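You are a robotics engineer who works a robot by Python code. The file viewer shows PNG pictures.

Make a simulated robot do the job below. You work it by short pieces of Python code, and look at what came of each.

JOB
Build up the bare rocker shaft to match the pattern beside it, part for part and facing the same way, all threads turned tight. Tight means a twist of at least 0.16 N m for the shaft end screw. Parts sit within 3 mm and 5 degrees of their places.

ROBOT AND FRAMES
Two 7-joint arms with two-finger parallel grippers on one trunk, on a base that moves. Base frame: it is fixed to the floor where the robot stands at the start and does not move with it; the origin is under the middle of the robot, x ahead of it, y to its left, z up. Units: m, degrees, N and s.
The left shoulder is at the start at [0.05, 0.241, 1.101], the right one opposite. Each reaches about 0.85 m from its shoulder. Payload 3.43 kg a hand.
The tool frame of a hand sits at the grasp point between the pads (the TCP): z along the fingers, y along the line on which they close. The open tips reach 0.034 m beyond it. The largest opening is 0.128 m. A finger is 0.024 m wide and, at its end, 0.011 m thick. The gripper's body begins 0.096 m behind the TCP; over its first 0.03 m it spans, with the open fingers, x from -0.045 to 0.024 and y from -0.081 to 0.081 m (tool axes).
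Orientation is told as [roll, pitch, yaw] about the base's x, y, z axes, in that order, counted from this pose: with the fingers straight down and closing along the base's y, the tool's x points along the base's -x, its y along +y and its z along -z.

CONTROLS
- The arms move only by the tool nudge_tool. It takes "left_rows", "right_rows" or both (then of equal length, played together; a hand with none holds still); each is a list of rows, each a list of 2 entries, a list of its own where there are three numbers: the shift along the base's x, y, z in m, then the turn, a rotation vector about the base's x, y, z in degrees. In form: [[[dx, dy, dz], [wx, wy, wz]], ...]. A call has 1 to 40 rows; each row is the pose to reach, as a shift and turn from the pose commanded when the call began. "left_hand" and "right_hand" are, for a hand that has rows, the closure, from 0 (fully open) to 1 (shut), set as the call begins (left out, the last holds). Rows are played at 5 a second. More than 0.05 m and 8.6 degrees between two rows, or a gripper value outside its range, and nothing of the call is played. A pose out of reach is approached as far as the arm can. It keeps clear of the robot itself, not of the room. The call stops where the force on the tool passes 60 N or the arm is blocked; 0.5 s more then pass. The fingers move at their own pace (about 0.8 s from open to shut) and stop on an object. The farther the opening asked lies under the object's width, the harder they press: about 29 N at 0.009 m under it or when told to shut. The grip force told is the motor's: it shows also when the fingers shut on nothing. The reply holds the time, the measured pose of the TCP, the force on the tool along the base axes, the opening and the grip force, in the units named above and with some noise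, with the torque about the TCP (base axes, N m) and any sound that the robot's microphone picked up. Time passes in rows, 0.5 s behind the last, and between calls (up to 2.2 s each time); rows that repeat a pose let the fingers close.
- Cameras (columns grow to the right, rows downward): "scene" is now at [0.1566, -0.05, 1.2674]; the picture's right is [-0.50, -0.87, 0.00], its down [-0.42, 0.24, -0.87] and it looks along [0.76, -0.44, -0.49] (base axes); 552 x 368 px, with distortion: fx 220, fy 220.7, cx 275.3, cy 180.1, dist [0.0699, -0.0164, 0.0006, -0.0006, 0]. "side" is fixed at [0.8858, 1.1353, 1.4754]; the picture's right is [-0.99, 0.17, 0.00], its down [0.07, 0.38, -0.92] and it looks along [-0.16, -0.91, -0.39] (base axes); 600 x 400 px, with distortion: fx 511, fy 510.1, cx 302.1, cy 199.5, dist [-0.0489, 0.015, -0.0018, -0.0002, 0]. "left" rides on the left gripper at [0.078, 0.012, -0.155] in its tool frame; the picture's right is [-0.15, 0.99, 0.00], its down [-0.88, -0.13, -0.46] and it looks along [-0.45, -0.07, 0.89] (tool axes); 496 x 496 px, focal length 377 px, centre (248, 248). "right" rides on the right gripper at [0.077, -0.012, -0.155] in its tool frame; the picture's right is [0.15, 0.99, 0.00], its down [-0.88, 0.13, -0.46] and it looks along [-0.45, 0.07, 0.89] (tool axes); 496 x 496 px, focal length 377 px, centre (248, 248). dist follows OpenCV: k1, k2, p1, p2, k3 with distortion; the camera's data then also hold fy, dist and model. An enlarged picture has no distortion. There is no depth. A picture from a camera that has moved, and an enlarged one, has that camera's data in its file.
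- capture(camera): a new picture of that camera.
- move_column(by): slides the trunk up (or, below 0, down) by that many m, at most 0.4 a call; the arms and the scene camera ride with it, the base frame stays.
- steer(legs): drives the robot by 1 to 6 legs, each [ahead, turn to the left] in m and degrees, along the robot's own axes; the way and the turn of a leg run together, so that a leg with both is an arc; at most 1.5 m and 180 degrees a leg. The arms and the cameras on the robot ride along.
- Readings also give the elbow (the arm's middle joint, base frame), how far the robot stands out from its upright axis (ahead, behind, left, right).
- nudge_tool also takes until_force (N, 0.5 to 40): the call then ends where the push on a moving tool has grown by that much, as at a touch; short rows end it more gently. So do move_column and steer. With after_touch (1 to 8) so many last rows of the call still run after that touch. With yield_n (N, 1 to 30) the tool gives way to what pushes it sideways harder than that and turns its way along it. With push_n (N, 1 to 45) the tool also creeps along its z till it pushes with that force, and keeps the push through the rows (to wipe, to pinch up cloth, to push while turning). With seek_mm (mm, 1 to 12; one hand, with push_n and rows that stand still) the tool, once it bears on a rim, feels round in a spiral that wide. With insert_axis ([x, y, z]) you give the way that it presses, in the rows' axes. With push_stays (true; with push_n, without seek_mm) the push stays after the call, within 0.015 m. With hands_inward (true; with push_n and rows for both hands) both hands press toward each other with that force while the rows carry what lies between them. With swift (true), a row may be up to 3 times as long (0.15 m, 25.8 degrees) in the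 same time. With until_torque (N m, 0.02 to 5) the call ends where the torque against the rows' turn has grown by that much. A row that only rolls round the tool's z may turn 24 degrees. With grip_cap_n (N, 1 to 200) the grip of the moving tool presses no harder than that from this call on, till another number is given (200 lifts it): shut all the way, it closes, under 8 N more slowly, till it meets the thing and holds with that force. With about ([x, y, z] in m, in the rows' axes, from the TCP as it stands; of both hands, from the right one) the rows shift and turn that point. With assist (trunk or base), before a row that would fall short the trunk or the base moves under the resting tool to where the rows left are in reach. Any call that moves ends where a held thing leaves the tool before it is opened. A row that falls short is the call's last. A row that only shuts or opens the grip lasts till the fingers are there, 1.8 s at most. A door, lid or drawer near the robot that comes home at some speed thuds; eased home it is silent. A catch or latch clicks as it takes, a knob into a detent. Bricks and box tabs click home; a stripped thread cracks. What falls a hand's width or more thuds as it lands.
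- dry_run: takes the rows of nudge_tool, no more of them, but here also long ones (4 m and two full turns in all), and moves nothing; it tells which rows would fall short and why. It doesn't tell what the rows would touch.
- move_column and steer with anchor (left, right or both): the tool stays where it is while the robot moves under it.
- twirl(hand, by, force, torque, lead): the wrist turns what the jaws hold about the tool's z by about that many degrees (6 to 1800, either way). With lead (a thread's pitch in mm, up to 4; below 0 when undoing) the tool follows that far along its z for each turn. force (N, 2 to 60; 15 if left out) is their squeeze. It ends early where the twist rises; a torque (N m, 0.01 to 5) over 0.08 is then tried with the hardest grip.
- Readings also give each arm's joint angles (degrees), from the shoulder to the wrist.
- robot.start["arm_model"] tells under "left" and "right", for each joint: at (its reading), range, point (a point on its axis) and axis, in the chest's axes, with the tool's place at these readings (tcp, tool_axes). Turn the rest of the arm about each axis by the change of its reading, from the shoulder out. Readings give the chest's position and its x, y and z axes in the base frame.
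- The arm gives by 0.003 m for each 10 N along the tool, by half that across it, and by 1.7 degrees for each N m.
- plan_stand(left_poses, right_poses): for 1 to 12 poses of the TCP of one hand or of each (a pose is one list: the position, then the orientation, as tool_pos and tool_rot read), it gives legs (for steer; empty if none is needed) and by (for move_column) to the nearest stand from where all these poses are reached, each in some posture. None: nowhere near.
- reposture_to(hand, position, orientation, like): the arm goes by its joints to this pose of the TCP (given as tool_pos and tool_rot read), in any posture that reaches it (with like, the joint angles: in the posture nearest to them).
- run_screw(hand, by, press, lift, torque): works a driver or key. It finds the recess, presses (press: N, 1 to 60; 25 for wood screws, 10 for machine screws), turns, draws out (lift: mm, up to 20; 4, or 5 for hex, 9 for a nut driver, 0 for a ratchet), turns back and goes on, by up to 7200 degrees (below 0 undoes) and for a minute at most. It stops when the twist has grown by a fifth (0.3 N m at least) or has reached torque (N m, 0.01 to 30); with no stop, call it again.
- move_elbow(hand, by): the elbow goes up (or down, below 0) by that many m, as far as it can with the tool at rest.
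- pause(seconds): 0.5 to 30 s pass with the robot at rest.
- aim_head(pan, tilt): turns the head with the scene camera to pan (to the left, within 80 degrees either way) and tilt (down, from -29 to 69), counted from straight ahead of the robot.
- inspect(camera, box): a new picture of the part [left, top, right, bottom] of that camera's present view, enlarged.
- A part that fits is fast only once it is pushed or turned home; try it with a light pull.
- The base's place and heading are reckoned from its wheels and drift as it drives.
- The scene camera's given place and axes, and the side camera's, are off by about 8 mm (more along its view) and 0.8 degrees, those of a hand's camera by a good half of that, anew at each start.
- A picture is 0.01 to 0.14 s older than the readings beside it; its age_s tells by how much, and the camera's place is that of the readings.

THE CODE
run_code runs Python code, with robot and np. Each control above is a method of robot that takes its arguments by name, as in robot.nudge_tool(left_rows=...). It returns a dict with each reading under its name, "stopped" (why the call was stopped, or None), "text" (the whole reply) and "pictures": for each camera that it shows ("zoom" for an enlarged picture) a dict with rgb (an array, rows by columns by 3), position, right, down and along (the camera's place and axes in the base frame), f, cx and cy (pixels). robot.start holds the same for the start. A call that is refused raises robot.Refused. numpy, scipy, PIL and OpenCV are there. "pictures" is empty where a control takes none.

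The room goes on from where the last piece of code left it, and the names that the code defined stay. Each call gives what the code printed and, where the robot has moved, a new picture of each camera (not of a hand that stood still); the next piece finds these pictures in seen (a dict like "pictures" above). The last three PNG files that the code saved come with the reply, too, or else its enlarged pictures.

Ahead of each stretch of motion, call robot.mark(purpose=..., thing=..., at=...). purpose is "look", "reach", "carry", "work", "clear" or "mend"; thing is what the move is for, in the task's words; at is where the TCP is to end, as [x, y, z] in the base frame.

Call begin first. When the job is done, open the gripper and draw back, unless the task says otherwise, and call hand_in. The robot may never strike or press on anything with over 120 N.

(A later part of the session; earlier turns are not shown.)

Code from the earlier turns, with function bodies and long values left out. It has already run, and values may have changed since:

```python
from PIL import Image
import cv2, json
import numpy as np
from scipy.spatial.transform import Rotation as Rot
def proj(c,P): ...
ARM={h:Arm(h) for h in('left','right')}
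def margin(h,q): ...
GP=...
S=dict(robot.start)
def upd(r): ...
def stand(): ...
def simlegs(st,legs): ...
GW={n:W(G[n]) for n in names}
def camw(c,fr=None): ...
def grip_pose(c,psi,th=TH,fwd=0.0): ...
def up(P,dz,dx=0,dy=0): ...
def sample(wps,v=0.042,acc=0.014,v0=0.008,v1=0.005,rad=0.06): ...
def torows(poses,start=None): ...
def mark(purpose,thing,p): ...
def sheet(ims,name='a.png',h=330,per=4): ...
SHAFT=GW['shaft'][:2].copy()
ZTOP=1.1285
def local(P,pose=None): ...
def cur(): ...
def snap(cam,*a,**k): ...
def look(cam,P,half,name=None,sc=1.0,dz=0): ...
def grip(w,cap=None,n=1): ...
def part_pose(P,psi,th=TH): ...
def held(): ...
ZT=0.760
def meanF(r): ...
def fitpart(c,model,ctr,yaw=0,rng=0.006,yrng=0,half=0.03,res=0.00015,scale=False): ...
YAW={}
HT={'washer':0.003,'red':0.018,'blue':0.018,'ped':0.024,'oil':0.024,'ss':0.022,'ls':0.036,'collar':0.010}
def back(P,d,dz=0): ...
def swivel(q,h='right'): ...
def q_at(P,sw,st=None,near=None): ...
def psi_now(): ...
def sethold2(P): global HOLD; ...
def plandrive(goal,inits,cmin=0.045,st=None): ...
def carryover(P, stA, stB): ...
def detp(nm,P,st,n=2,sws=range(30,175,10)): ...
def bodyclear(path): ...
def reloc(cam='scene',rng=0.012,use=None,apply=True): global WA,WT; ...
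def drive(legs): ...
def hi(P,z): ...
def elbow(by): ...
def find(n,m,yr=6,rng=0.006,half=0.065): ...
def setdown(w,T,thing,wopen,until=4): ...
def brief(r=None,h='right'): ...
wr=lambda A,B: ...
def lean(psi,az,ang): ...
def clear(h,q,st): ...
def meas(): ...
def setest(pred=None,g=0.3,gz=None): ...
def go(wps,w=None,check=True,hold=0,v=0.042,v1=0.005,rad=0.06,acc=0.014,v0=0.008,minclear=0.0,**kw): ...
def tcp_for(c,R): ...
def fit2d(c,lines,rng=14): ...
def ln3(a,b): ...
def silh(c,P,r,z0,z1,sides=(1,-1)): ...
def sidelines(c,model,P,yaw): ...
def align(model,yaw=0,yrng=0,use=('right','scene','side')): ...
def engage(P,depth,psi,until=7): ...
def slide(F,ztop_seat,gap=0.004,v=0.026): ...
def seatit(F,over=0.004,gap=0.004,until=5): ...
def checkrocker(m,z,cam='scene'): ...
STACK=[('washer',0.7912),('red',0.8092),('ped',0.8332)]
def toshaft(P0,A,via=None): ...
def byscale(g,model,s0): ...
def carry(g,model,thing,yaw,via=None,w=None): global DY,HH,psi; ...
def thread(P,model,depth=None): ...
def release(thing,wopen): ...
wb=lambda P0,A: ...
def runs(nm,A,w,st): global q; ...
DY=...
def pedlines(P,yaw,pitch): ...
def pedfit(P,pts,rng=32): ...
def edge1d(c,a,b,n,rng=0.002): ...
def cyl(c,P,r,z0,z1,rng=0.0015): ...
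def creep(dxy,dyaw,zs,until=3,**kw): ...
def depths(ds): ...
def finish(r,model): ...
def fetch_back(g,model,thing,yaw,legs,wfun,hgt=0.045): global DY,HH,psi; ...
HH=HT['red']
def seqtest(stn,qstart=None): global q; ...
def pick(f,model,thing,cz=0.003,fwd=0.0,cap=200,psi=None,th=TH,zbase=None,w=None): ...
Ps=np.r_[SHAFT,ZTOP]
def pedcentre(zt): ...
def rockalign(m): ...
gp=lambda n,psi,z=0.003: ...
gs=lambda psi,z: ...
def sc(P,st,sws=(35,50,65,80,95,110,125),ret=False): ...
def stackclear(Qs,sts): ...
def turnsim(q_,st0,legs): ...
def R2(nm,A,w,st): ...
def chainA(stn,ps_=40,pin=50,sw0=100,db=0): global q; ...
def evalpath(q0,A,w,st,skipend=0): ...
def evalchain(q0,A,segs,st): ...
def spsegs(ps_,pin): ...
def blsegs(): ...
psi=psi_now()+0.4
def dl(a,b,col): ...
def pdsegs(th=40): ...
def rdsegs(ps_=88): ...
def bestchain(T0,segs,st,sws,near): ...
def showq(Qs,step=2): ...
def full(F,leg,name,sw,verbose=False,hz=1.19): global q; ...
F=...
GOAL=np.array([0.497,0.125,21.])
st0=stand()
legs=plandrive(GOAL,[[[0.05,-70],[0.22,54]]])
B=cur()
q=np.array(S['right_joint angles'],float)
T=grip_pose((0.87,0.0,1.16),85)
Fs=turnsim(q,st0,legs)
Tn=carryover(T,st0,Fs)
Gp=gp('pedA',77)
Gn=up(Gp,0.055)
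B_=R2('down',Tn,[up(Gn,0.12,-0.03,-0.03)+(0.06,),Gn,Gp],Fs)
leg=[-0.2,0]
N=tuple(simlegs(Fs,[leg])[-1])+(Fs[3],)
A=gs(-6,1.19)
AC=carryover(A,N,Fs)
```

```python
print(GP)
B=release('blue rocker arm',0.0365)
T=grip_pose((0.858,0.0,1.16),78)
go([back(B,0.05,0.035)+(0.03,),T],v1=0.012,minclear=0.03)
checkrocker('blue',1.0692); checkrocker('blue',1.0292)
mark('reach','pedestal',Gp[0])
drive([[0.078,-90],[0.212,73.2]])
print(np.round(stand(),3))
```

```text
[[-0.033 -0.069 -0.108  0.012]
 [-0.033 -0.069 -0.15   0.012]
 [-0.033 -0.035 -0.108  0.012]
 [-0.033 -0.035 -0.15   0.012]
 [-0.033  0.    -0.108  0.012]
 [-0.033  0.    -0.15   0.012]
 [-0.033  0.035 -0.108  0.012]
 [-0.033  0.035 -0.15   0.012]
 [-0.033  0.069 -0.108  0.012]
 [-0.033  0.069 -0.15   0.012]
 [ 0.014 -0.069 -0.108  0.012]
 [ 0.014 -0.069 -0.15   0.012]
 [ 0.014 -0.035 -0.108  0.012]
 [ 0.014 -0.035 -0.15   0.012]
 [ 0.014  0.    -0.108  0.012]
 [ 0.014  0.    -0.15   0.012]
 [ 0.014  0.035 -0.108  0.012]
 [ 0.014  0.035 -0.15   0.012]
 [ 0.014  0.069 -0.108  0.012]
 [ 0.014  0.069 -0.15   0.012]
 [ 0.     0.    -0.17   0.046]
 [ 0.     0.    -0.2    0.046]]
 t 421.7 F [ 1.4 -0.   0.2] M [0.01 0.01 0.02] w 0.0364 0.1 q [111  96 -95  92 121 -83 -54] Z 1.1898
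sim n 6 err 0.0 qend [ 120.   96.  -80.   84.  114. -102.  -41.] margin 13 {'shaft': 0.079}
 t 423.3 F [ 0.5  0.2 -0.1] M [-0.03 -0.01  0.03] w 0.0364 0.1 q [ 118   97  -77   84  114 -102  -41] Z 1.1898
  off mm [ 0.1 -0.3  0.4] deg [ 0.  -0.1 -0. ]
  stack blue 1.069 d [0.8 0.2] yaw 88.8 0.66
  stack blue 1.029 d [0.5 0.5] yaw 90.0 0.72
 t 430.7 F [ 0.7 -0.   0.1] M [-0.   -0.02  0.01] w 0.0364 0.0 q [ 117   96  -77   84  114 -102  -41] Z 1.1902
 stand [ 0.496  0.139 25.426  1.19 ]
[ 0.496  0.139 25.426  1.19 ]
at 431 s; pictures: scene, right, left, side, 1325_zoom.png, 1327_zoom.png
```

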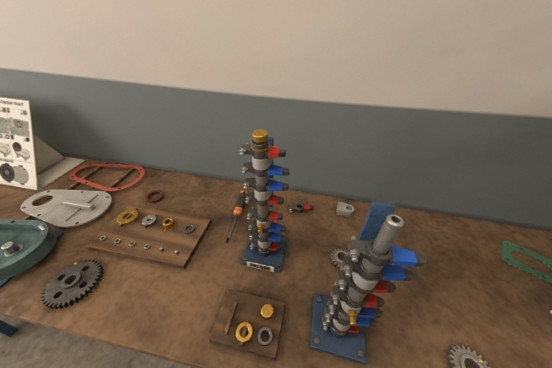

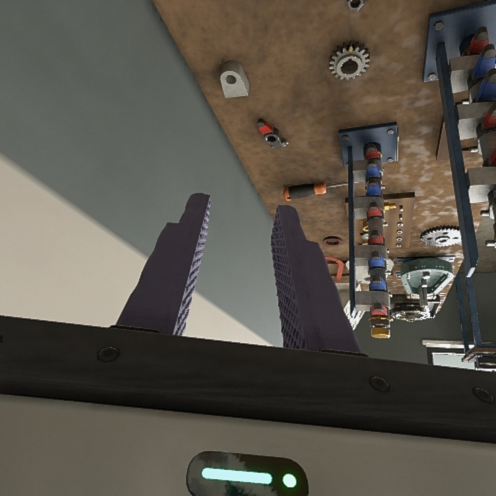

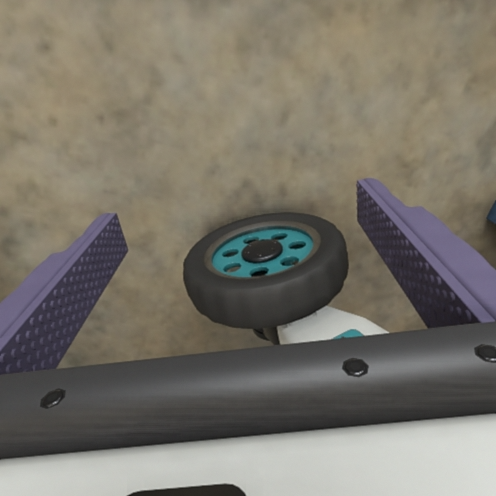

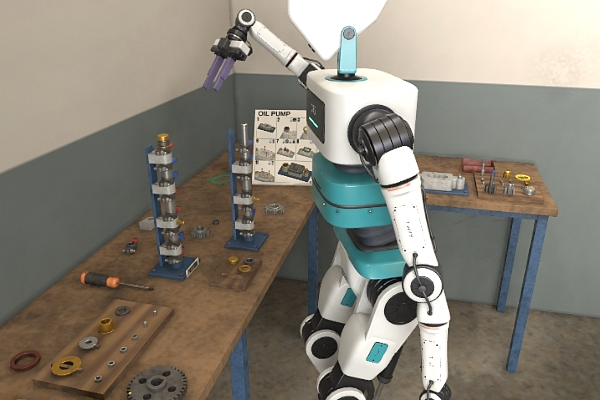

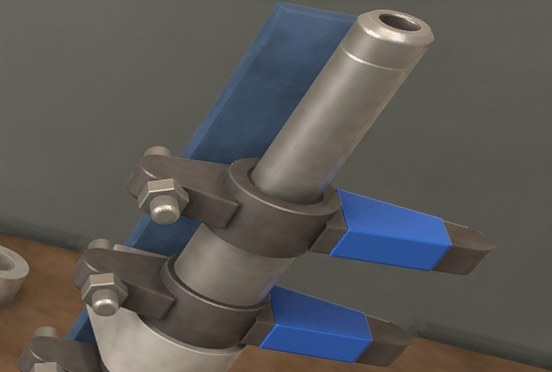

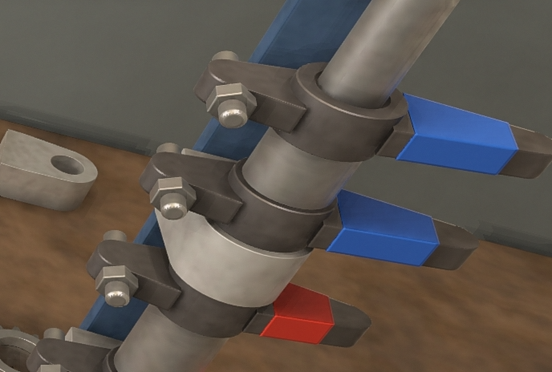

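```python
reloc(rng=0.02)
GP[:,1]=np.sign(GP[:,1])*np.minimum(np.abs(GP[:,1]),0.057)
ims=[]
for n_,m_ in(('pedA','ped'),('redA','red')):
    for cam in('scene','right'):
        c=look(cam,GW[n_],0.06,None,2); fs=fitpart(c,m_,GW[n_],YAW[n_],0.008,6); print(n_,cam,fs['p'],round(fs['yaw'],1),round(fs['score'],2)); ims.append(fs['im'])
sheet(ims,h=260)
c=look('scene',(0.995,0.2795,1.12),0.03,None,2); Image.fromarray(c['rgb']).save('b.png')
c=look('right',(0.995,0.2795,1.12),0.03,None,2); Image.fromarray(cv2.flip(c['rgb'],-1)).save('c.png')
```

```text
reloc turn -0.7 shift at shaft mm [ -0.1 -10.7] {'shaft': 0.3, 'sFL': 0.2, 'sFR': 0.1, 'sBL': 0.3, 'sBR': 13.0, 'pFR': 0.3, 'collar': 0.1, 'w2': 0.3}
 stand [ 0.496  0.133 24.729  1.19 ]
pedA scene [1.2042 0.0446 0.7836] 85.2 0.75
pedA right [1.2072 0.0465 0.7836] 84.5 0.86
redA scene [1.1813 0.2051 0.7768] 103.6 0.67
redA right [1.1845 0.2079 0.7768] 103.2 0.78
at 431 s; pictures: a.png, b.png, c.png
```

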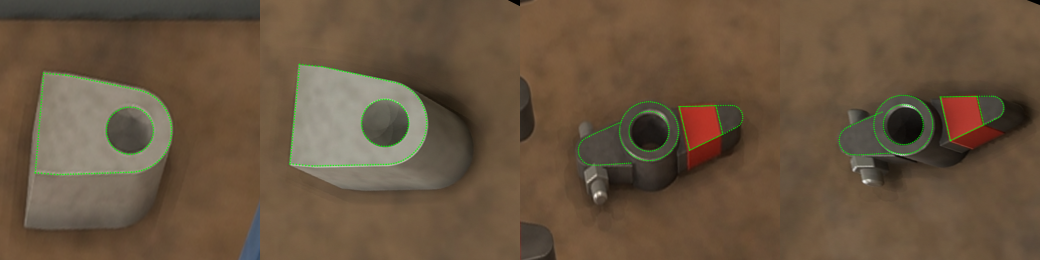

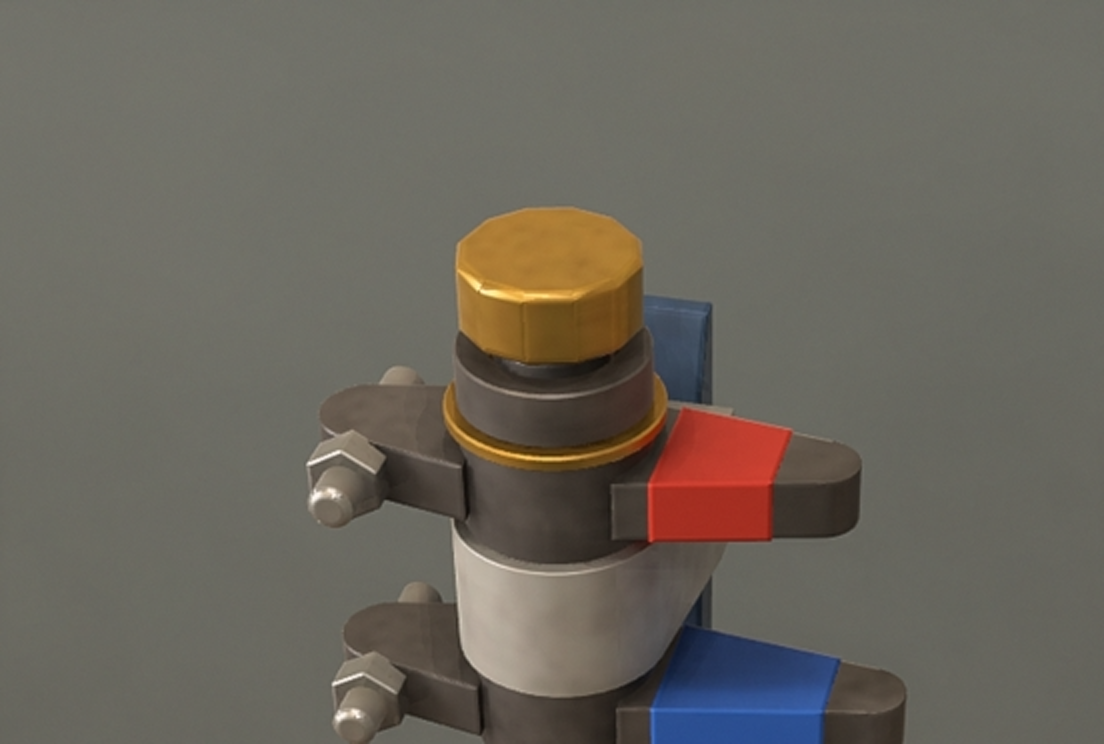

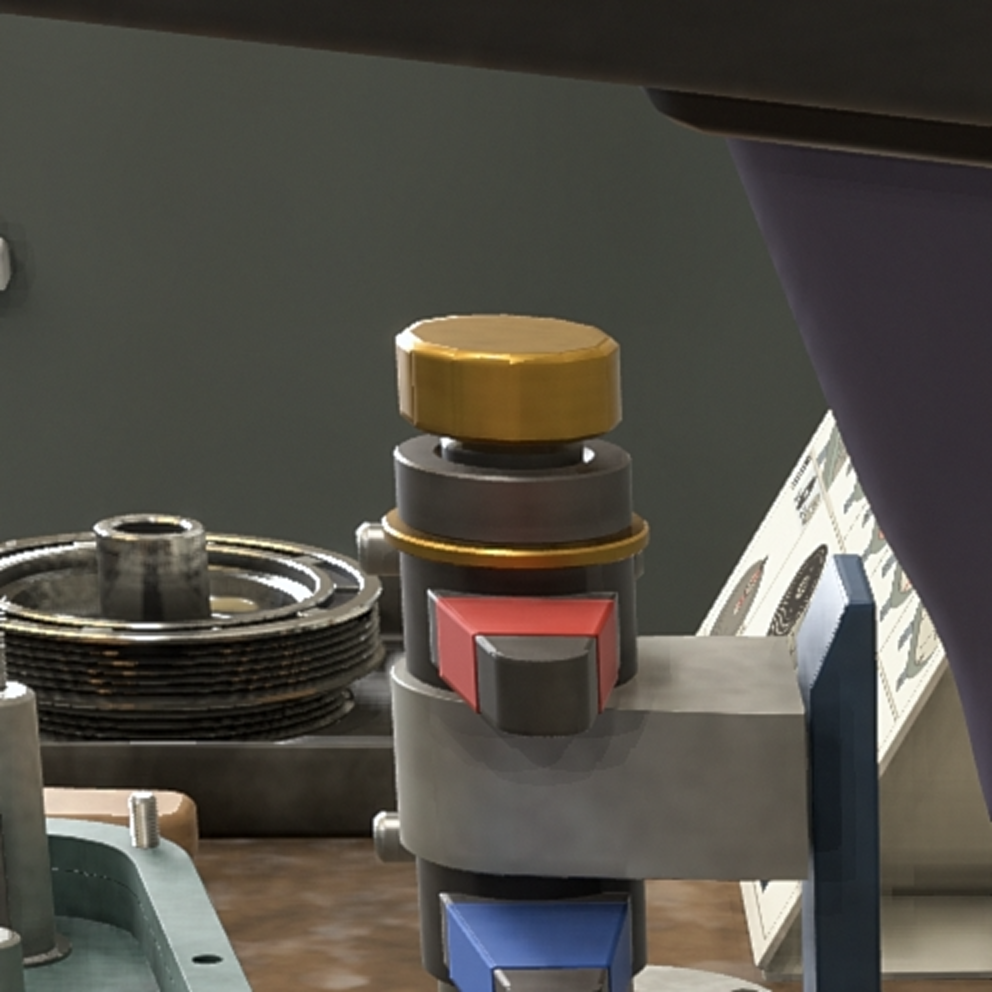

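```python
Fs=stand(); Tn=cur(); print(Tn[0],psi_now(),swivel(S['right_joint angles']))
Gp=gp('pedA',77); Gn=up(Gp,0.055)
for sw in(None,45):
  for leg in([-0.19,0],[-0.2,-5]):
    q=np.array(S['right_joint angles'],float) if sw is None else q_at(Tn,sw)
    Qs=runs('down',Tn,[up(Gn,0.12,-0.025,-0.03)+(0.06,),Gn,Gp],Fs); print([round(margin('right',a)) for a in Qs])
    N=tuple(simlegs(Fs,[leg])[-1])+(Fs[3],); A=gs(-6,1.185); AC=carryover(A,N,Fs)
    R2('up',Gp,[up(Gp,0.06)+(0.03,),up(Gp,0.37,-0.05,-0.02)+(0.08,),AC],Fs); turnsim(q,Fs,[leg]); R2('in',A,[gs(-6,1.072)],N)
```

```text
[ 1.0567 -0.1995  1.1949] 64.98584124816944 55.94096747351683
down sim n 15 err 0.0 qend [ 69.  53. -98.  51. 142. -47. -82.] margin 16 {'bench': 0.086, 'wall': 0.018}
[16, 20, 27, 34, 40, 43, 41, 39, 36, 33, 30, 27, 24, 23, 22]
up sim n 22 err 0.0 qend [ 136.   33. -103.  109.   91.  -98.   99.] margin 17 {'wall': 0.018, 'pattern': 0.046}
     sw 115 stack 0.128 elbow z 1.382
  drive body 0.044 stack 0.057 {'pattern': 0.046} end [ 0.324  0.053 24.729  1.19 ]
in sim n 6 err 0.0 qend [ 127.   34. -111.  120.   80.  -91.  112.] margin 17 {'shaft': 0.081}
     sw 115 stack 0.003 elbow z 1.345
down sim n 15 err 0.0 qend [ 69.  53. -98.  51. 142. -47. -82.] margin 16 {'bench': 0.086, 'wall': 0.018}
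[16, 20, 27, 34, 40, 43, 41, 39, 36, 33, 30, 27, 24, 23, 22]
up sim n 22 err 0.0 qend [ 135.   28. -104.  103.   90.  -94.   95.] margin 21 {'wall': 0.018, 'pattern': 0.029, 'self': 0.097}
     sw 117 stack 0.13 elbow z 1.387
  drive body 0.044 stack 0.057 {'pattern': 0.028, 'self': 0.097} end [ 0.311  0.057 19.729  1.19 ]
in sim n 6 err 0.0 qend [ 126.   28. -111.  114.   79.  -87.  108.] margin 22 {'shaft': 0.081, 'self': 0.098}
     sw 118 stack 0.003 elbow z 1.35
down sim n 15 err 0.0762 qend [-66. 131.  19.  84. 164. -18. -77.] margin 0 {'wall': 0.035}
[8, 13, 21, 30, 41, 32, 22, 14, 6, 0, 0, 0, 0, 0, 0]
up sim n 22 err 0.0671 qend [-45. 147.  77. 109.  90. -99.  99.] margin 0 {'wall': 0.033, 'pattern': 0.046}
     sw 114 stack 0.128 elbow z 1.38
  drive body 0.044 stack 0.057 {'pattern': 0.046} end [ 0.324  0.053 24.729  1.19 ]
in sim n 6 err 0.0 qend [-54. 146.  70. 120.  79. -92. 112.] margin 0 {'shaft': 0.081}
     sw 115 stack 0.003 elbow z 1.342
down sim n 15 err 0.0762 qend [-66. 131.  19.  84. 164. -18. -77.] margin 0 {'wall': 0.035}
[8, 13, 21, 30, 41, 32, 22, 14, 6, 0, 0, 0, 0, 0, 0]
up sim n 22 err 0.0674 qend [-50. 147.  82. 103.  87. -99.  97.] margin 0 {'wall': 0.034, 'pattern': 0.032}
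     sw 108 stack 0.13 elbow z 1.361
  drive body 0.044 stack 0.057 {'pattern': 0.042} end [ 0.311  0.057 19.729  1.19 ]
in sim n 6 err 0.0338 qend [-66. 147.  82. 115.  72. -96. 104.] margin 0 {'shaft': 0.081}
     sw 104 stack -0.007 elbow z 1.298
at 431 s; pictures: none, as the robot has not moved
```

```python
W=[up(Gn,0.12,-0.025,-0.03)+(0.06,),Gn]
for sw in(None,52,65):
    q=np.array(S['right_joint angles'],float) if sw is None else q_at(Tn,sw)
    Qs=runs('down',Tn,W,Fs); showq(Qs,3)
print(robot.dry_run(right_rows=torows(sample([Tn]+W)))['text'])
```

```text
down sim n 14 err 0.0 qend [  77.   58. -100.   59.  137.  -48.  -74.] margin 15 {'wall': 0.018}
      [ 116   96  -79   85  115 -100  -42] 58
      [109  93 -89  89 118 -82 -46] 75
      [100  81 -98  84 122 -65 -53] 90
      [  88   67 -102   71  130  -53  -64] 101
      [  78   59 -101   61  136  -49  -73] 105
      [  77   58 -100   59  137  -48  -74] 106
down sim n 14 err 0.0 qend [  86.   56. -118.   59.  151.  -45.  -81.] margin 13 {'wall': 0.018}
      [ 139   96  -98   85  112 -102  -40] 55
      [ 131   93 -110   89  117  -83  -45] 73
      [ 119   80 -121   84  127  -62  -55] 95
      [ 101   65 -122   71  142  -49  -70] 111
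      [  88   57 -119   61  150  -45  -79] 117
      [  86   56 -118   59  151  -45  -81] 117
down sim n 14 err 0.0 qend [ 58.  56. -66.  59. 114. -57. -67.] margin 21 {'wall': 0.018}
      [ 78  99 -47  85 121 -94 -44] 67
      [ 73  94 -56  89 120 -80 -47] 78
      [ 68  80 -61  84 116 -70 -51] 82
      [ 63  66 -65  71 113 -62 -58] 84
      [ 58  57 -66  61 114 -58 -65] 84
      [ 58  56 -66  59 114 -57 -67] 84
every row is in reach
at 431 s; pictures: scene, side
```

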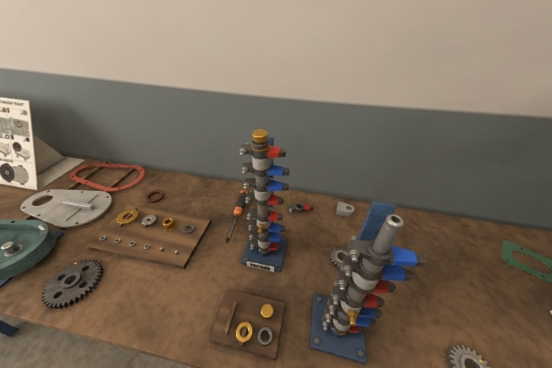

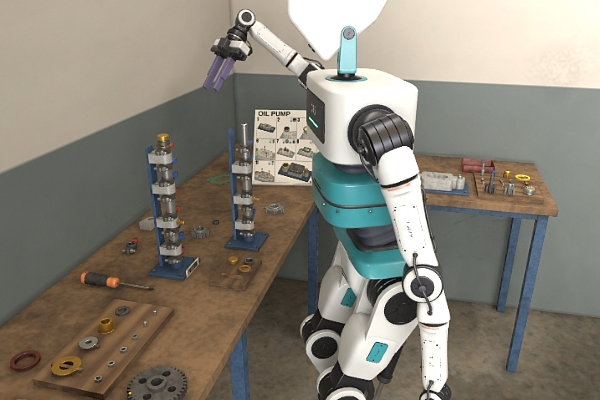

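```python
go([up(Gn,0.12,-0.035,-0.03)+(0.06,),up(Gn,0,-0.008,0)],w=0.056,minclear=0.02)
f=find('pedA','ped')
c=snap('right'); im=c['rgb'].copy()
for X,col in((1.272,(0,255,0)),(1.285,(255,0,0))):
    for u in proj(camw(c),ln3((X,0.0,ZT),(X,0.4,ZT))): cv2.circle(im,(int(u[0]*16),int(u[1]*16)),8,col,-1,cv2.LINE_AA,4)
Image.fromarray(cv2.resize(im,None,fx=2,fy=2)).save('b.png')
```

```text
sim n 14 err 0.0 qend [  77.   59. -101.   62.  137.  -47.  -73.] margin 15 {'wall': 0.026}
 t 434.0 F [ 0.2 -1.4  0.1] M [-0.    0.01  0.02] w 0.0566 0.0 q [ 76  59 -99  62 135 -48 -72] Z 1.1903
  off mm [ 0.2  0.8 -0.2] deg [-0.   0.1  0. ]
pedA [1.2049 0.0457 0.7836] d [0.4 1.2] yaw 85.0 score 0.86
at 434 s; pictures: scene, right, side, a.png, b.png
```

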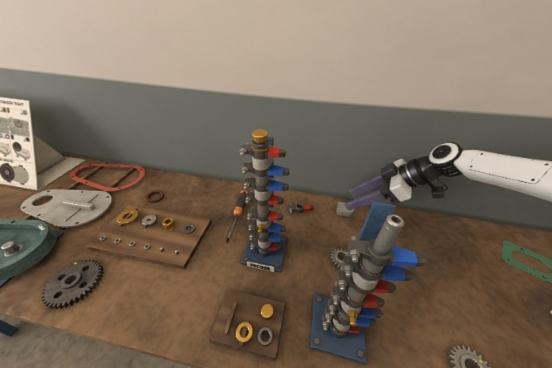

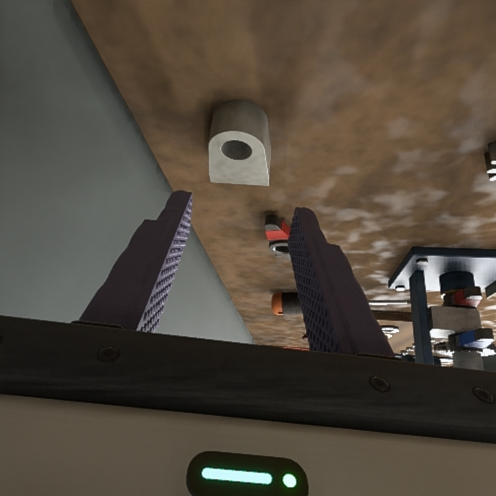

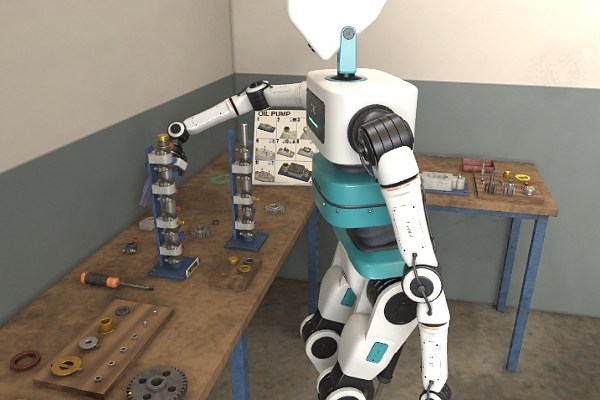

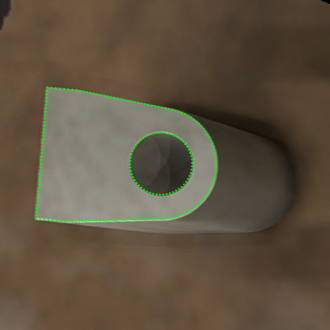

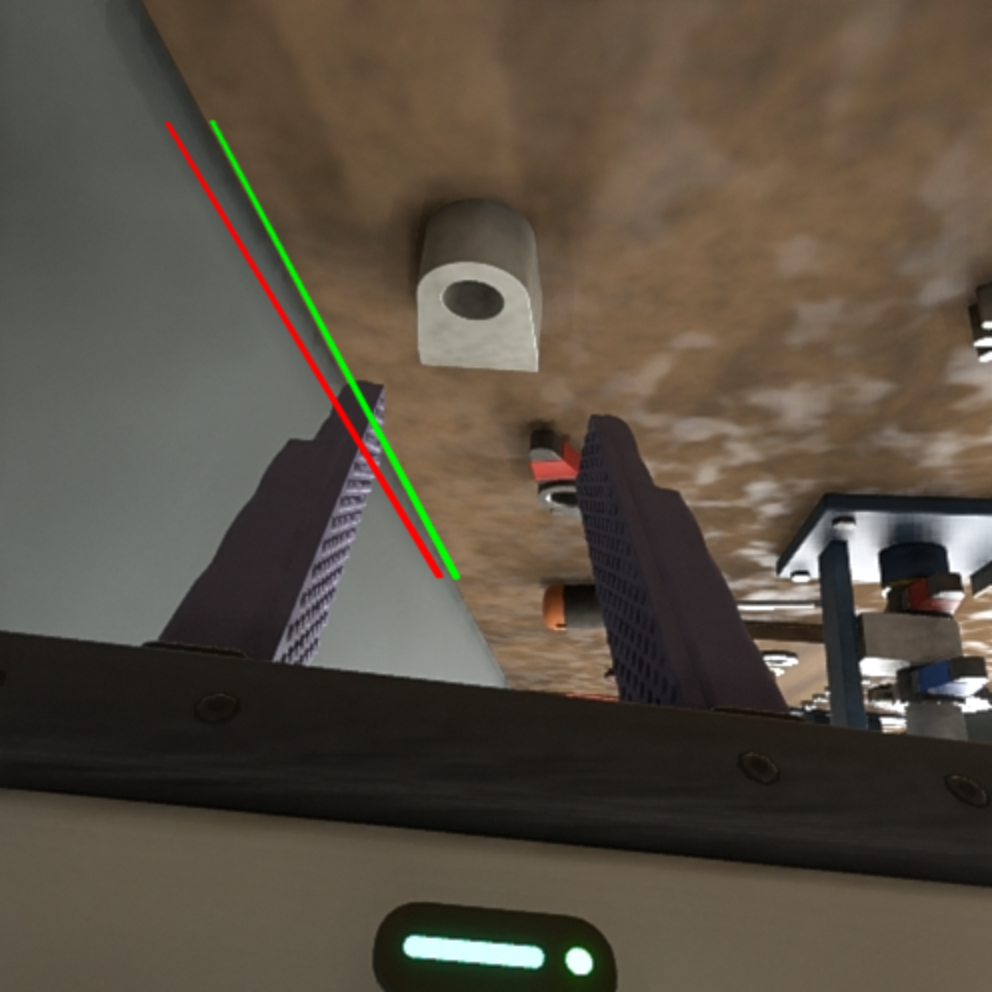

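```python
f2=dict(f); f2['p']=f['p']+[-0.001,0,0]
Gp=grip_pose((*f2['p'][:2],ZT+0.003),78,40,-0.002); mark('reach','pedestal',Gp[0]); P0=cur()
r=go([up(Gp,0.55*(P0[0][2]-Gp[0][2]))+(0.01,),Gp],v=0.016,v1=0.003,minclear=0.01)
assert not r['stopped'] and np.linalg.norm(S['right_contact_force'])<4
grip(0,cap=200)
c=look('right',f['p'],0.06,None,2); g=fitpart(c,'ped',f['p'],f['yaw']-2,0.004,6)
print('held at',local(g['p']),'yaw',round(g['yaw'],1),'psi',round(psi_now(),1),'score',round(g['score'],2)); sethold2(g['p']); g['dy']=g['yaw']-psi_now(); sheet([cv2.flip(c['rgb'],-1),g['im']],h=300)
```

```text
sim n 5 err 0.0 qend [ 68.  52. -96.  50. 140. -49. -83.] margin 24 {'bench': 0.086, 'wall': 0.018}
 t 435.3 F [ 0.6 -0.3  0. ] M [ 0.02 -0.01 -0.03] w 0.0566 0.1 q [ 67  53 -94  50 139 -49 -82] Z 1.1903
  off mm [ 0.4 -0.3  0.4] deg [ 0.1  0.  -0. ]
 t 436.4 F [-0.1  0.5 -0.3] M [0.02 0.03 0.03] w 0.0361 29.0 q [ 68  52 -97  50 142 -48 -83] Z 1.1902
held at [ 1.7 -1.4 19.9] yaw 82.9 psi 78.0 score 0.93
at 436 s; pictures: scene, right, side, a.png
```

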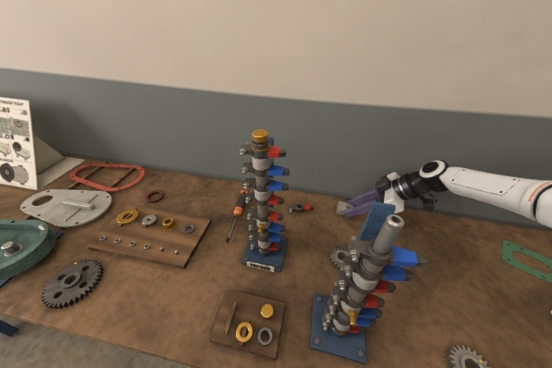

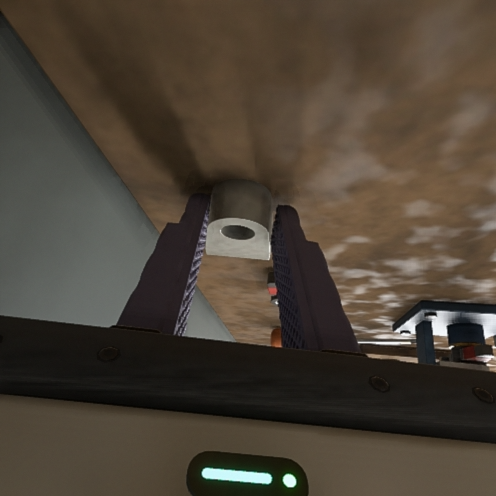

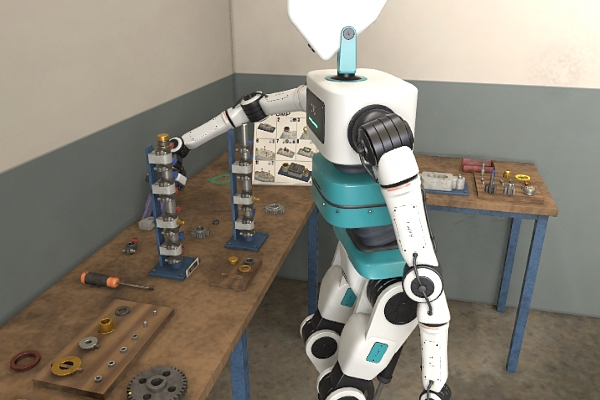

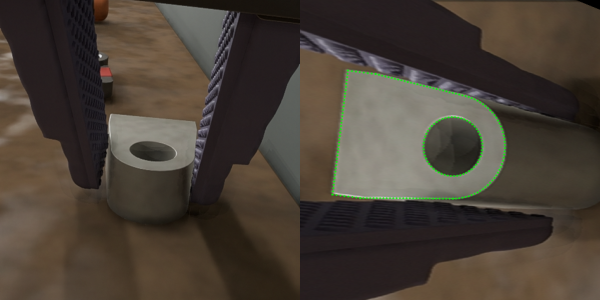

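```python
fetch_back(g,'ped','pedestal',0,[[-0.2,-4]],lambda P0,AC:[up(P0,0.06,-0.008)+(0.03,),up(P0,0.385,-0.06,-0.02)+(0.08,),AC],hgt=0.065)
print(psi,psi_now(),swivel(S['right_joint angles']))
```

```text
sim n 22 err 0.0 qend [ 135.   29. -102.  103.   90.  -96.   93.] margin 19 {'wall': 0.019, 'pattern': 0.041, 'self': 0.1}
Traceback (most recent call last):
  File "code187", line 1, in <module>
    fetch_back(g,'ped','pedestal',0,[[-0.2,-4]],lambda P0,AC:[up(P0,0.06,-0.008)+(0.03,),up(P0,0.385,-0.06,-0.02)+(0.08,),AC],hgt=0.065)
    ~~~~~~~~~~^^^^^^^^^^^^^^^^^^^^^^^^^^^^^^^^^^^^^^^^^^^^^^^^^^^^^^^^^^^^^^^^^^^^^^^^^^^^^^^^^^^^^^^^^^^^^^^^^^^^^^^^^^^^^^^^^^^^^^^^^^
  File "code114", line 9, in fetch_back
    go(wfun(cur(),AC),minclear=0.03,v1=0.01); drive(legs); reloc(); print(' held',held().round(4))
    ~~^^^^^^^^^^^^^^^^^^^^^^^^^^^^^^^^^^^^^^
  File "code79", line 21, in go
    if wc<minclear: raise RuntimeError('clearance %.3f'%wc)
                    ^^^^^^^^^^^^^^^^^^^^^^^^^^^^^^^^^^^^^^^
RuntimeError: clearance 0.019
at 436 s; pictures: scene, side
```

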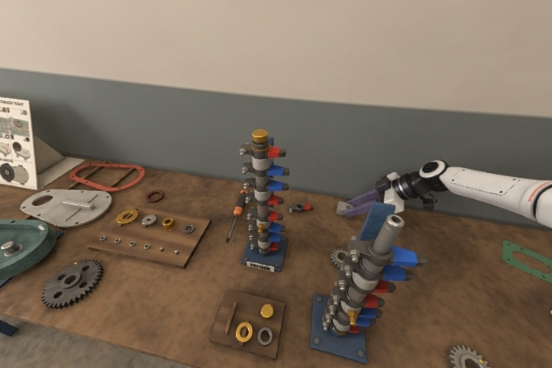

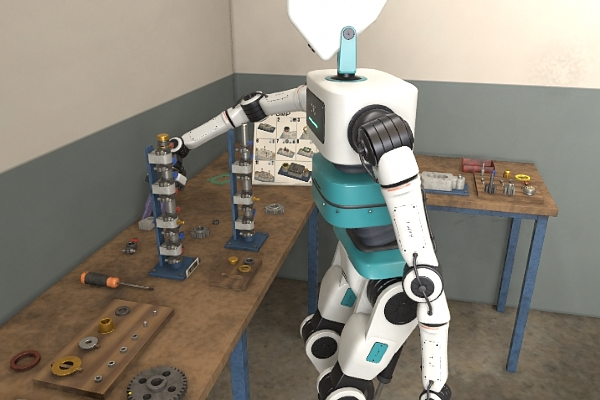

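```python
def fetch_back(g,model,thing,yaw,legs,wfun,hgt=0.045,minclear=0.03):
    global psi,DY,HH
    HH=HT[model]; DY=g['dy'] if yaw is not None else 0
    if yaw is not None: psi=yaw-DY
    e=simlegs(stand(),legs)[-1]; stn=(e[0],e[1],e[2],stand()[3]); A=part_pose((*SHAFT,ZTOP+HH+hgt),psi); AC=carryover(A,stn,stand())
    mark('carry',thing+' onto the rocker shaft',part_pose((*SHAFT,STACK[-1][1]+HH),psi)[0])
    r=go(wfun(cur(),AC),minclear=minclear,v1=0.01); assert not r['stopped']; drive(legs); reloc(); print(' held',held().round(4))
fetch_back(g,'ped','pedestal',0,[[-0.2,-4]],lambda P0,AC:[up(P0,0.06,-0.008)+(0.03,),up(P0,0.385,-0.06,-0.02)+(0.08,),AC],hgt=0.065,minclear=0.015)
print(psi,psi_now(),swivel(S['right_joint angles']))
```

```text
sim n 22 err 0.0 qend [ 135.   29. -102.  103.   90.  -96.   93.] margin 19 {'wall': 0.019, 'pattern': 0.041, 'self': 0.1}
 t 441.2 F [ 0.3  0.3 -1.1] M [-0.01 -0.    0.03] w 0.0361 29.1 q [ 133   29 -100  103   89  -98   93] Z 1.1902
  off mm [-0.1 -0.  -0.3] deg [-0.   0.1  0. ]
 t 443.1 F [-0.4 -0.2 -0.1] M [ 0.02 -0.   -0.04] w 0.0361 29.3 q [ 133   29 -100  103   89  -98   93] Z 1.1904
 stand [ 0.312  0.053 20.729  1.19 ]
reloc turn 0.0 shift at shaft mm [-1.8  0.9] {'shaft': 1.0, 'sFL': 0.3, 'sFR': 0.1, 'sBL': 11.5, 'pFR': 0.2, 'pBR': 0.1, 'gear': 0.4, 'collar': 0.2, 'w2': 0.4}
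 stand [ 0.31   0.054 20.734  1.19 ]
 held [0.8497 0.0801 1.217 ]
-4.927964593907561 -4.523018731470733 113.04815051748554
at 443 s; pictures: scene, right, left, side, 1402_zoom.png, 1404_zoom.png, 1406_zoom.png
```

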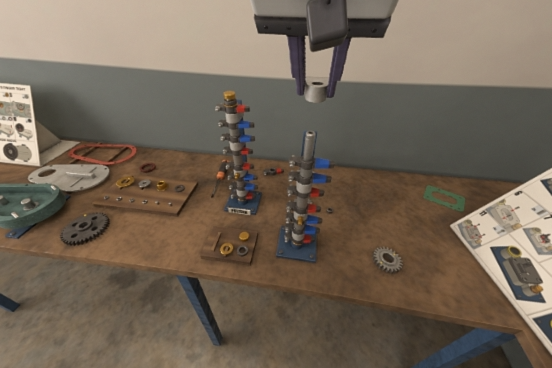

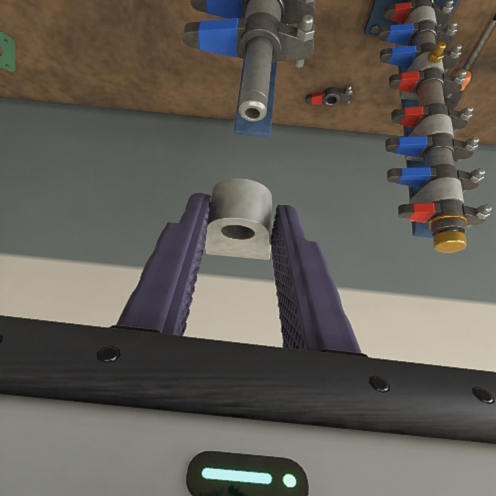

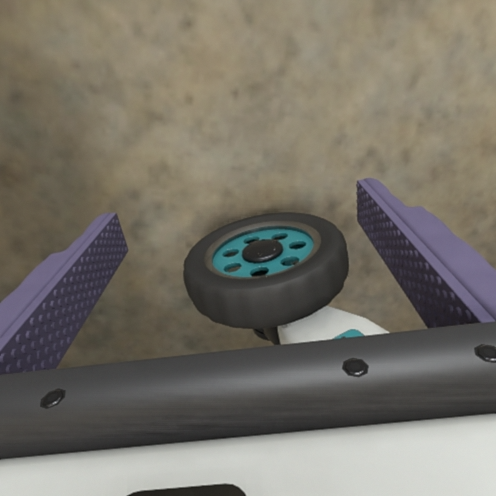

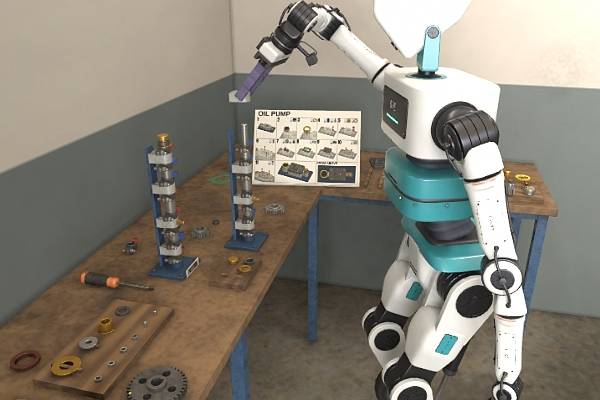

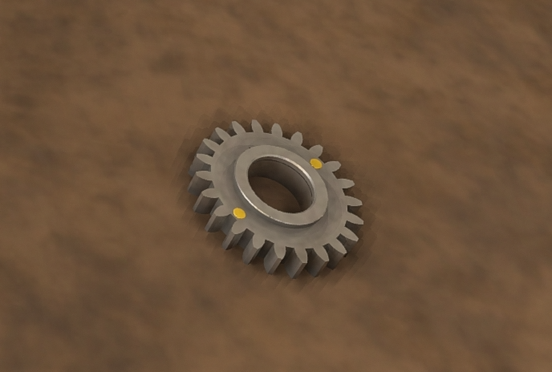

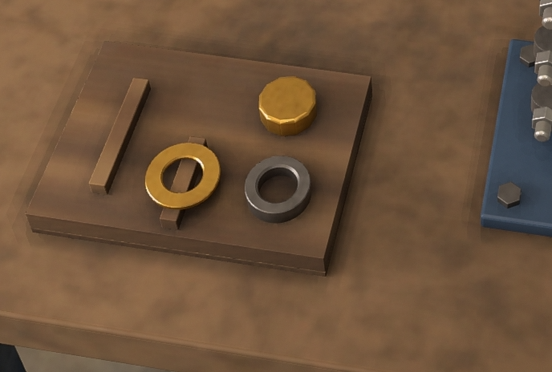

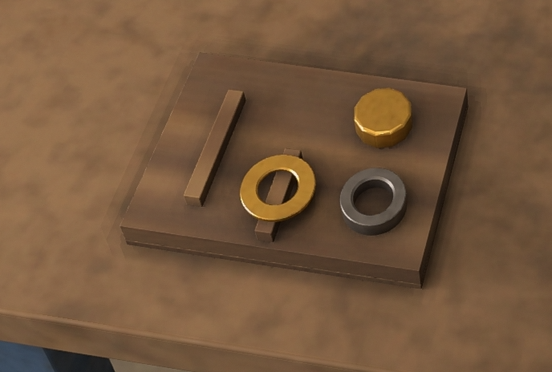

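```python
pt,Pt=pedfit(held(),np.arange(-6,6.1,1)); print(pt,((Pt-held())*1000).round(1)); a1=np.array(Image.open('a.png'))
c=look('right',held(),0.06,None,2); fw=fitpart(c,'ped',held(),0,0.004,4); print(fw['d'],fw['yaw'],fw['score'])
c2=look('scene',held(),0.04,None,2); fw2=fitpart(c2,'ped',held(),0,0.006,4); print(fw2['d'],fw2['yaw'],fw2['score'])
sheet([fw['im'],c2['rgb']],'b.png',h=400)
```

```text
[(np.float64(-6.0), np.float64(0.65)), (np.float64(-5.0), np.float64(0.68)), (np.float64(-4.0), np.float64(0.72)), (np.float64(-3.0), np.float64(0.75)), (np.float64(-2.0), np.float64(0.81)), (np.float64(-1.0), np.float64(0.89)), (np.float64(0.0), np.float64(0.93)), (np.float64(1.0), np.float64(0.81)), (np.float64(2.0), np.float64(0.75)), (np.float64(3.0), np.float64(0.7)), (np.float64(4.0), np.float64(0.66)), (np.float64(5.0), np.float64(0.63)), (np.float64(6.0), np.float64(0.59))] [-4.2  6.5]
0.0 [ 1.1  0.  -1.5]
[-0.4648 -0.2367] 0.5879555581021743 0.9145474563894314
[-2.655  -0.3578] 1.6269727819945985 0.8380026236188394
at 443 s; pictures: a.png, b.png
```

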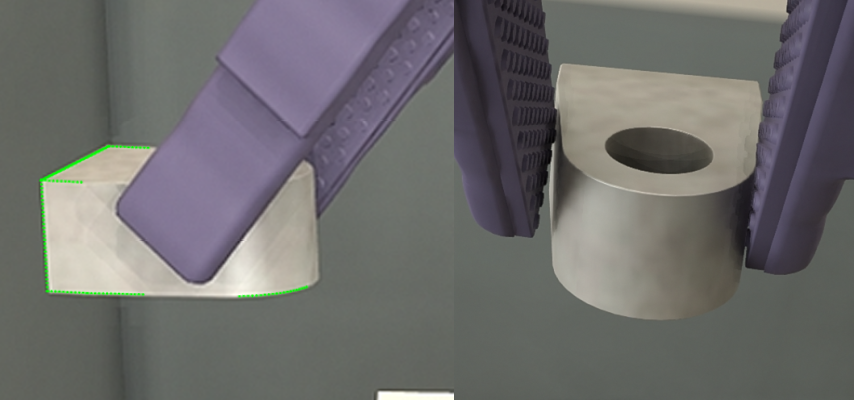

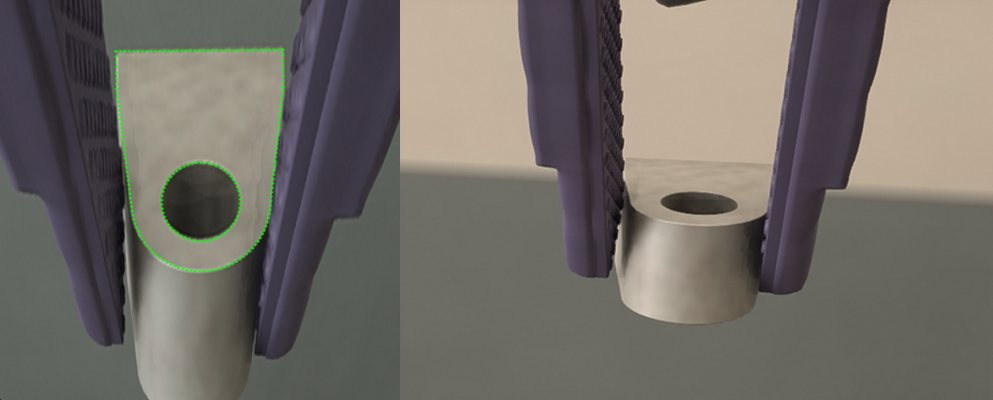

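```python
sethold2(held()+[0.0009,-0.0002,-0.0015]); psi=psi_now()-0.6
A=part_pose((*SHAFT,ZTOP+HH+0.0035),psi)
go([up(A,0.02)+(0.012,),A],v=0.018,v1=0.002,hold=1,minclear=0.02)
pc=pedcentre(held()[2])
c2=look('scene',Ps+[0,0,0.01],0.03,None,2); print(cyl(c2,Ps,0.009,ZTOP-0.035,ZTOP-0.015,0.002),cyl(c2,Ps,0.017,pc[1]-0.023,pc[1]-0.0195,0.002)); Image.fromarray(c2['rgb']).save('b.png')
```

```text
sim n 5 err 0.0 qend [ 128.   30. -103.  109.   84.  -94.  100.] margin 18 {}
 t 444.5 F [-0.3  0.1 -1.2] M [-0.01  0.05 -0.01] w 0.0361 28.7 q [ 128   30 -102  109   83  -94  100] Z 1.1904
  off mm [ 0.   0.1 -0.5] deg [-0. -0.  0.]
[(np.float64(-2.0), np.float64(0.86)), (np.float64(-1.5), np.float64(0.85)), (np.float64(-1.0), np.float64(0.93)), (np.float64(-0.5), np.float64(0.94)), (np.float64(0.0), np.float64(0.93)), (np.float64(0.5), np.float64(0.89)), (np.float64(1.0), np.float64(0.8)), (np.float64(1.5), np.float64(0.78)), (np.float64(2.0), np.float64(0.75)), (np.float64(2.5), np.float64(0.73)), (np.float64(3.0), np.float64(0.71))] [-0.3  3.4]
pitch -0.5 top z 1.1547 | side top -0.0 side low 0.05 scene low 0.48 -> xy [-0.13  0.48] | hand lat 0.5 dia 19.0 yaw -2.7
(np.float64(-0.38), np.float64(18.15), array([0.03, 1.  ])) (np.float64(-0.38), np.float64(34.55), array([0.03, 1.  ]))
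at 444 s; pictures: scene, right, side, a.png, b.png
```

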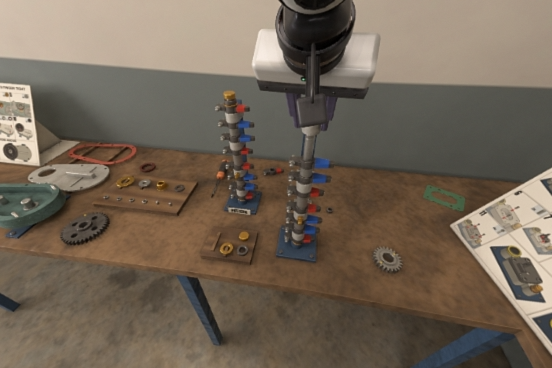

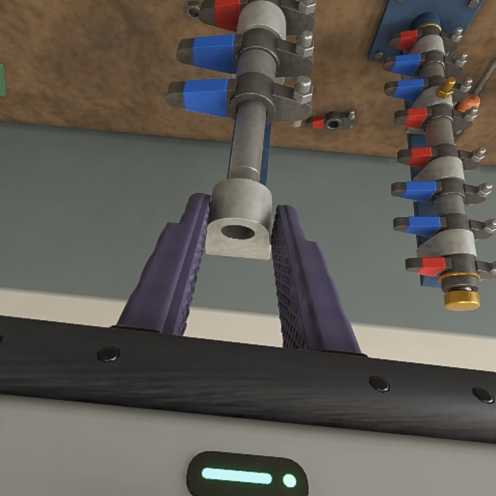

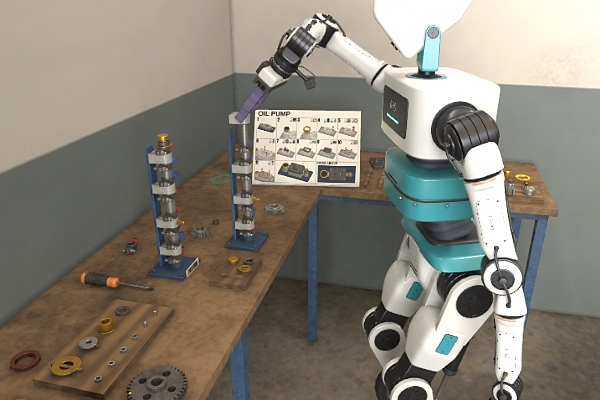

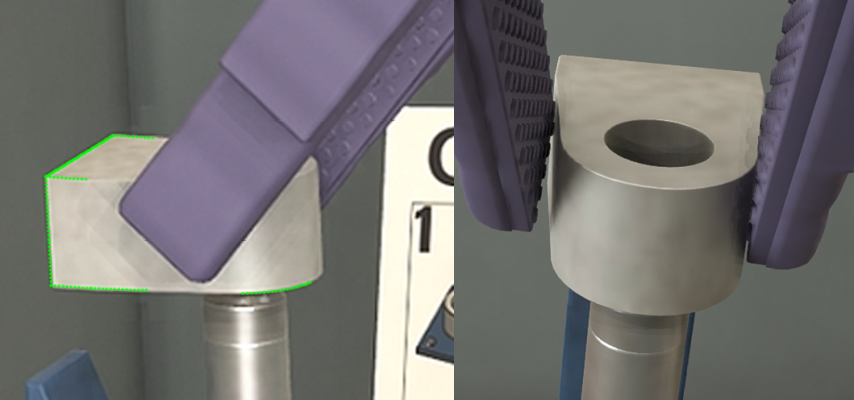

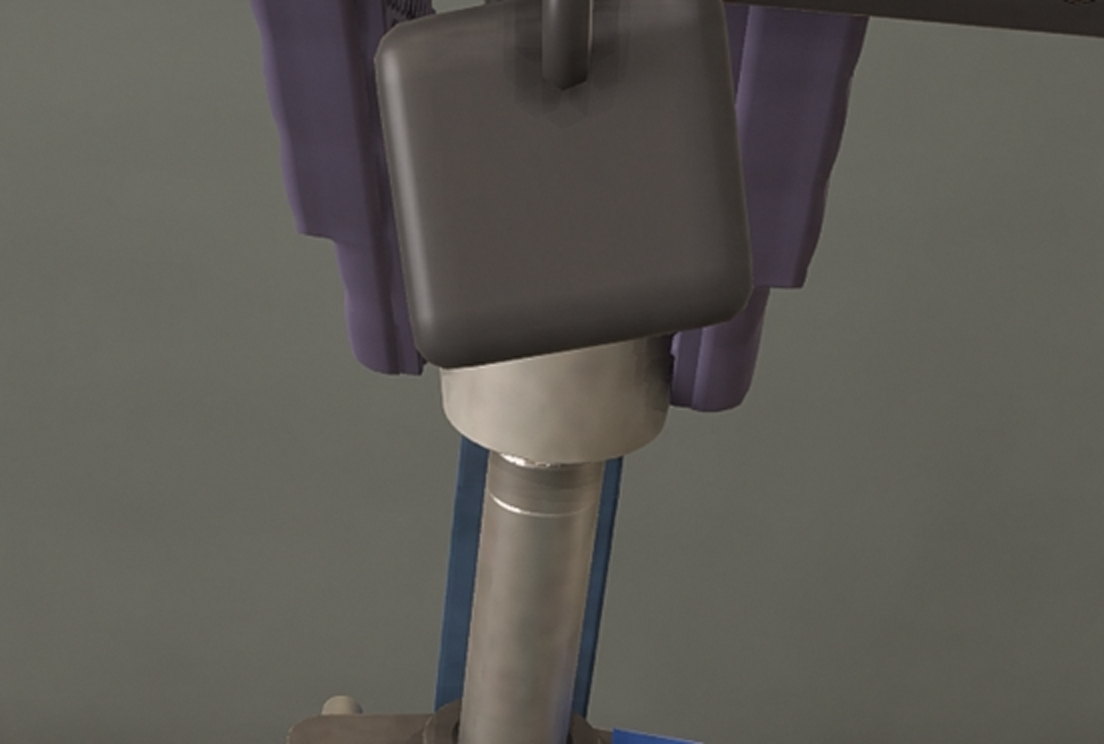

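```python
c=look('right',held(),0.06,None,2); fw=fitpart(c,'ped',held(),0,0.005,4); print(fw['d'],fw['yaw'],fw['score'])
sethold2(np.r_[SHAFT+[0.0,0.0001],pc[1]])
PB0=cur(); BOT0=held()-[0,0,HH]; d0=(ZTOP-BOT0[2])*1000
def pedpose(dx,dy,depth,tilt):
    Rr=Rot.from_euler('y',tilt,degrees=True).as_matrix()
    return np.r_[BOT0[:2]+np.array([dx,dy])/1000,ZTOP-depth/1000]+Rr@(PB0[0]-BOT0),Rr@PB0[1]
ps=[pedpose(0,-0.1,d,0) for d in(-0.8,0.8,2.0,3.0)]+[pedpose(0.08*k,-0.1,3+1.1*k,0.46*k) for k in range(1,6)]
rows=torows(ps); rows+=[rows[-1]]*2
r=upd(robot.nudge_tool(right_rows=rows,until_force=4.5)); brief(r); setest(ps[-1],0.3,1.0 if r['stopped'] else None); print(meanF(r).round(1),held().round(4))
def pedc2():
    pc=pedcentre(held()[2]); c2=look('scene',Ps,0.03,None,2); a=cyl(c2,Ps,0.009,pc[1]-0.058,pc[1]-0.040,0.002); b=cyl(c2,Ps,0.0172,pc[1]-0.023,pc[1]-0.0195,0.002)
    print('scene both edges lat',round(b[0]-a[0],2),a[1],b[1],'depth',round((ZTOP+HH-pc[1])*1000,1)); return pc,b[0]-a[0]
pc,lat=pedc2()
```

```text
[ 1.8941 -0.0037] -1.045777399932925 0.7441617578571558
 t 446.8 F [ 0.1 -0.5 -1.1] M [-0.    0.06  0.01] w 0.0361 29.1 q [ 127   30 -104  108   85  -93   99] Z 1.1904
[ 0.2 -0.1 -0.8] [0.8557 0.0801 1.1441]
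[(np.float64(-2.0), np.float64(0.76)), (np.float64(-1.5), np.float64(0.77)), (np.float64(-1.0), np.float64(0.78)), (np.float64(-0.5), np.float64(0.81)), (np.float64(0.0), np.float64(0.83)), (np.float64(0.5), np.float64(0.84)), (np.float64(1.0), np.float64(0.88)), (np.float64(1.5), np.float64(0.92)), (np.float64(2.0), np.float64(0.92)), (np.float64(2.5), np.float64(0.92)), (np.float64(3.0), np.float64(0.87))] [-6.4 -5.2]
pitch 2.0 top z 1.1453 | side top 1.31 side low 0.75 scene low 2.08 -> xy [0.03 2.08] | hand lat 0.46 dia 18.9 yaw -0.4
scene both edges lat 0.0 18.15 34.35 depth 7.2
at 447 s; pictures: scene, right, side, a.png
```

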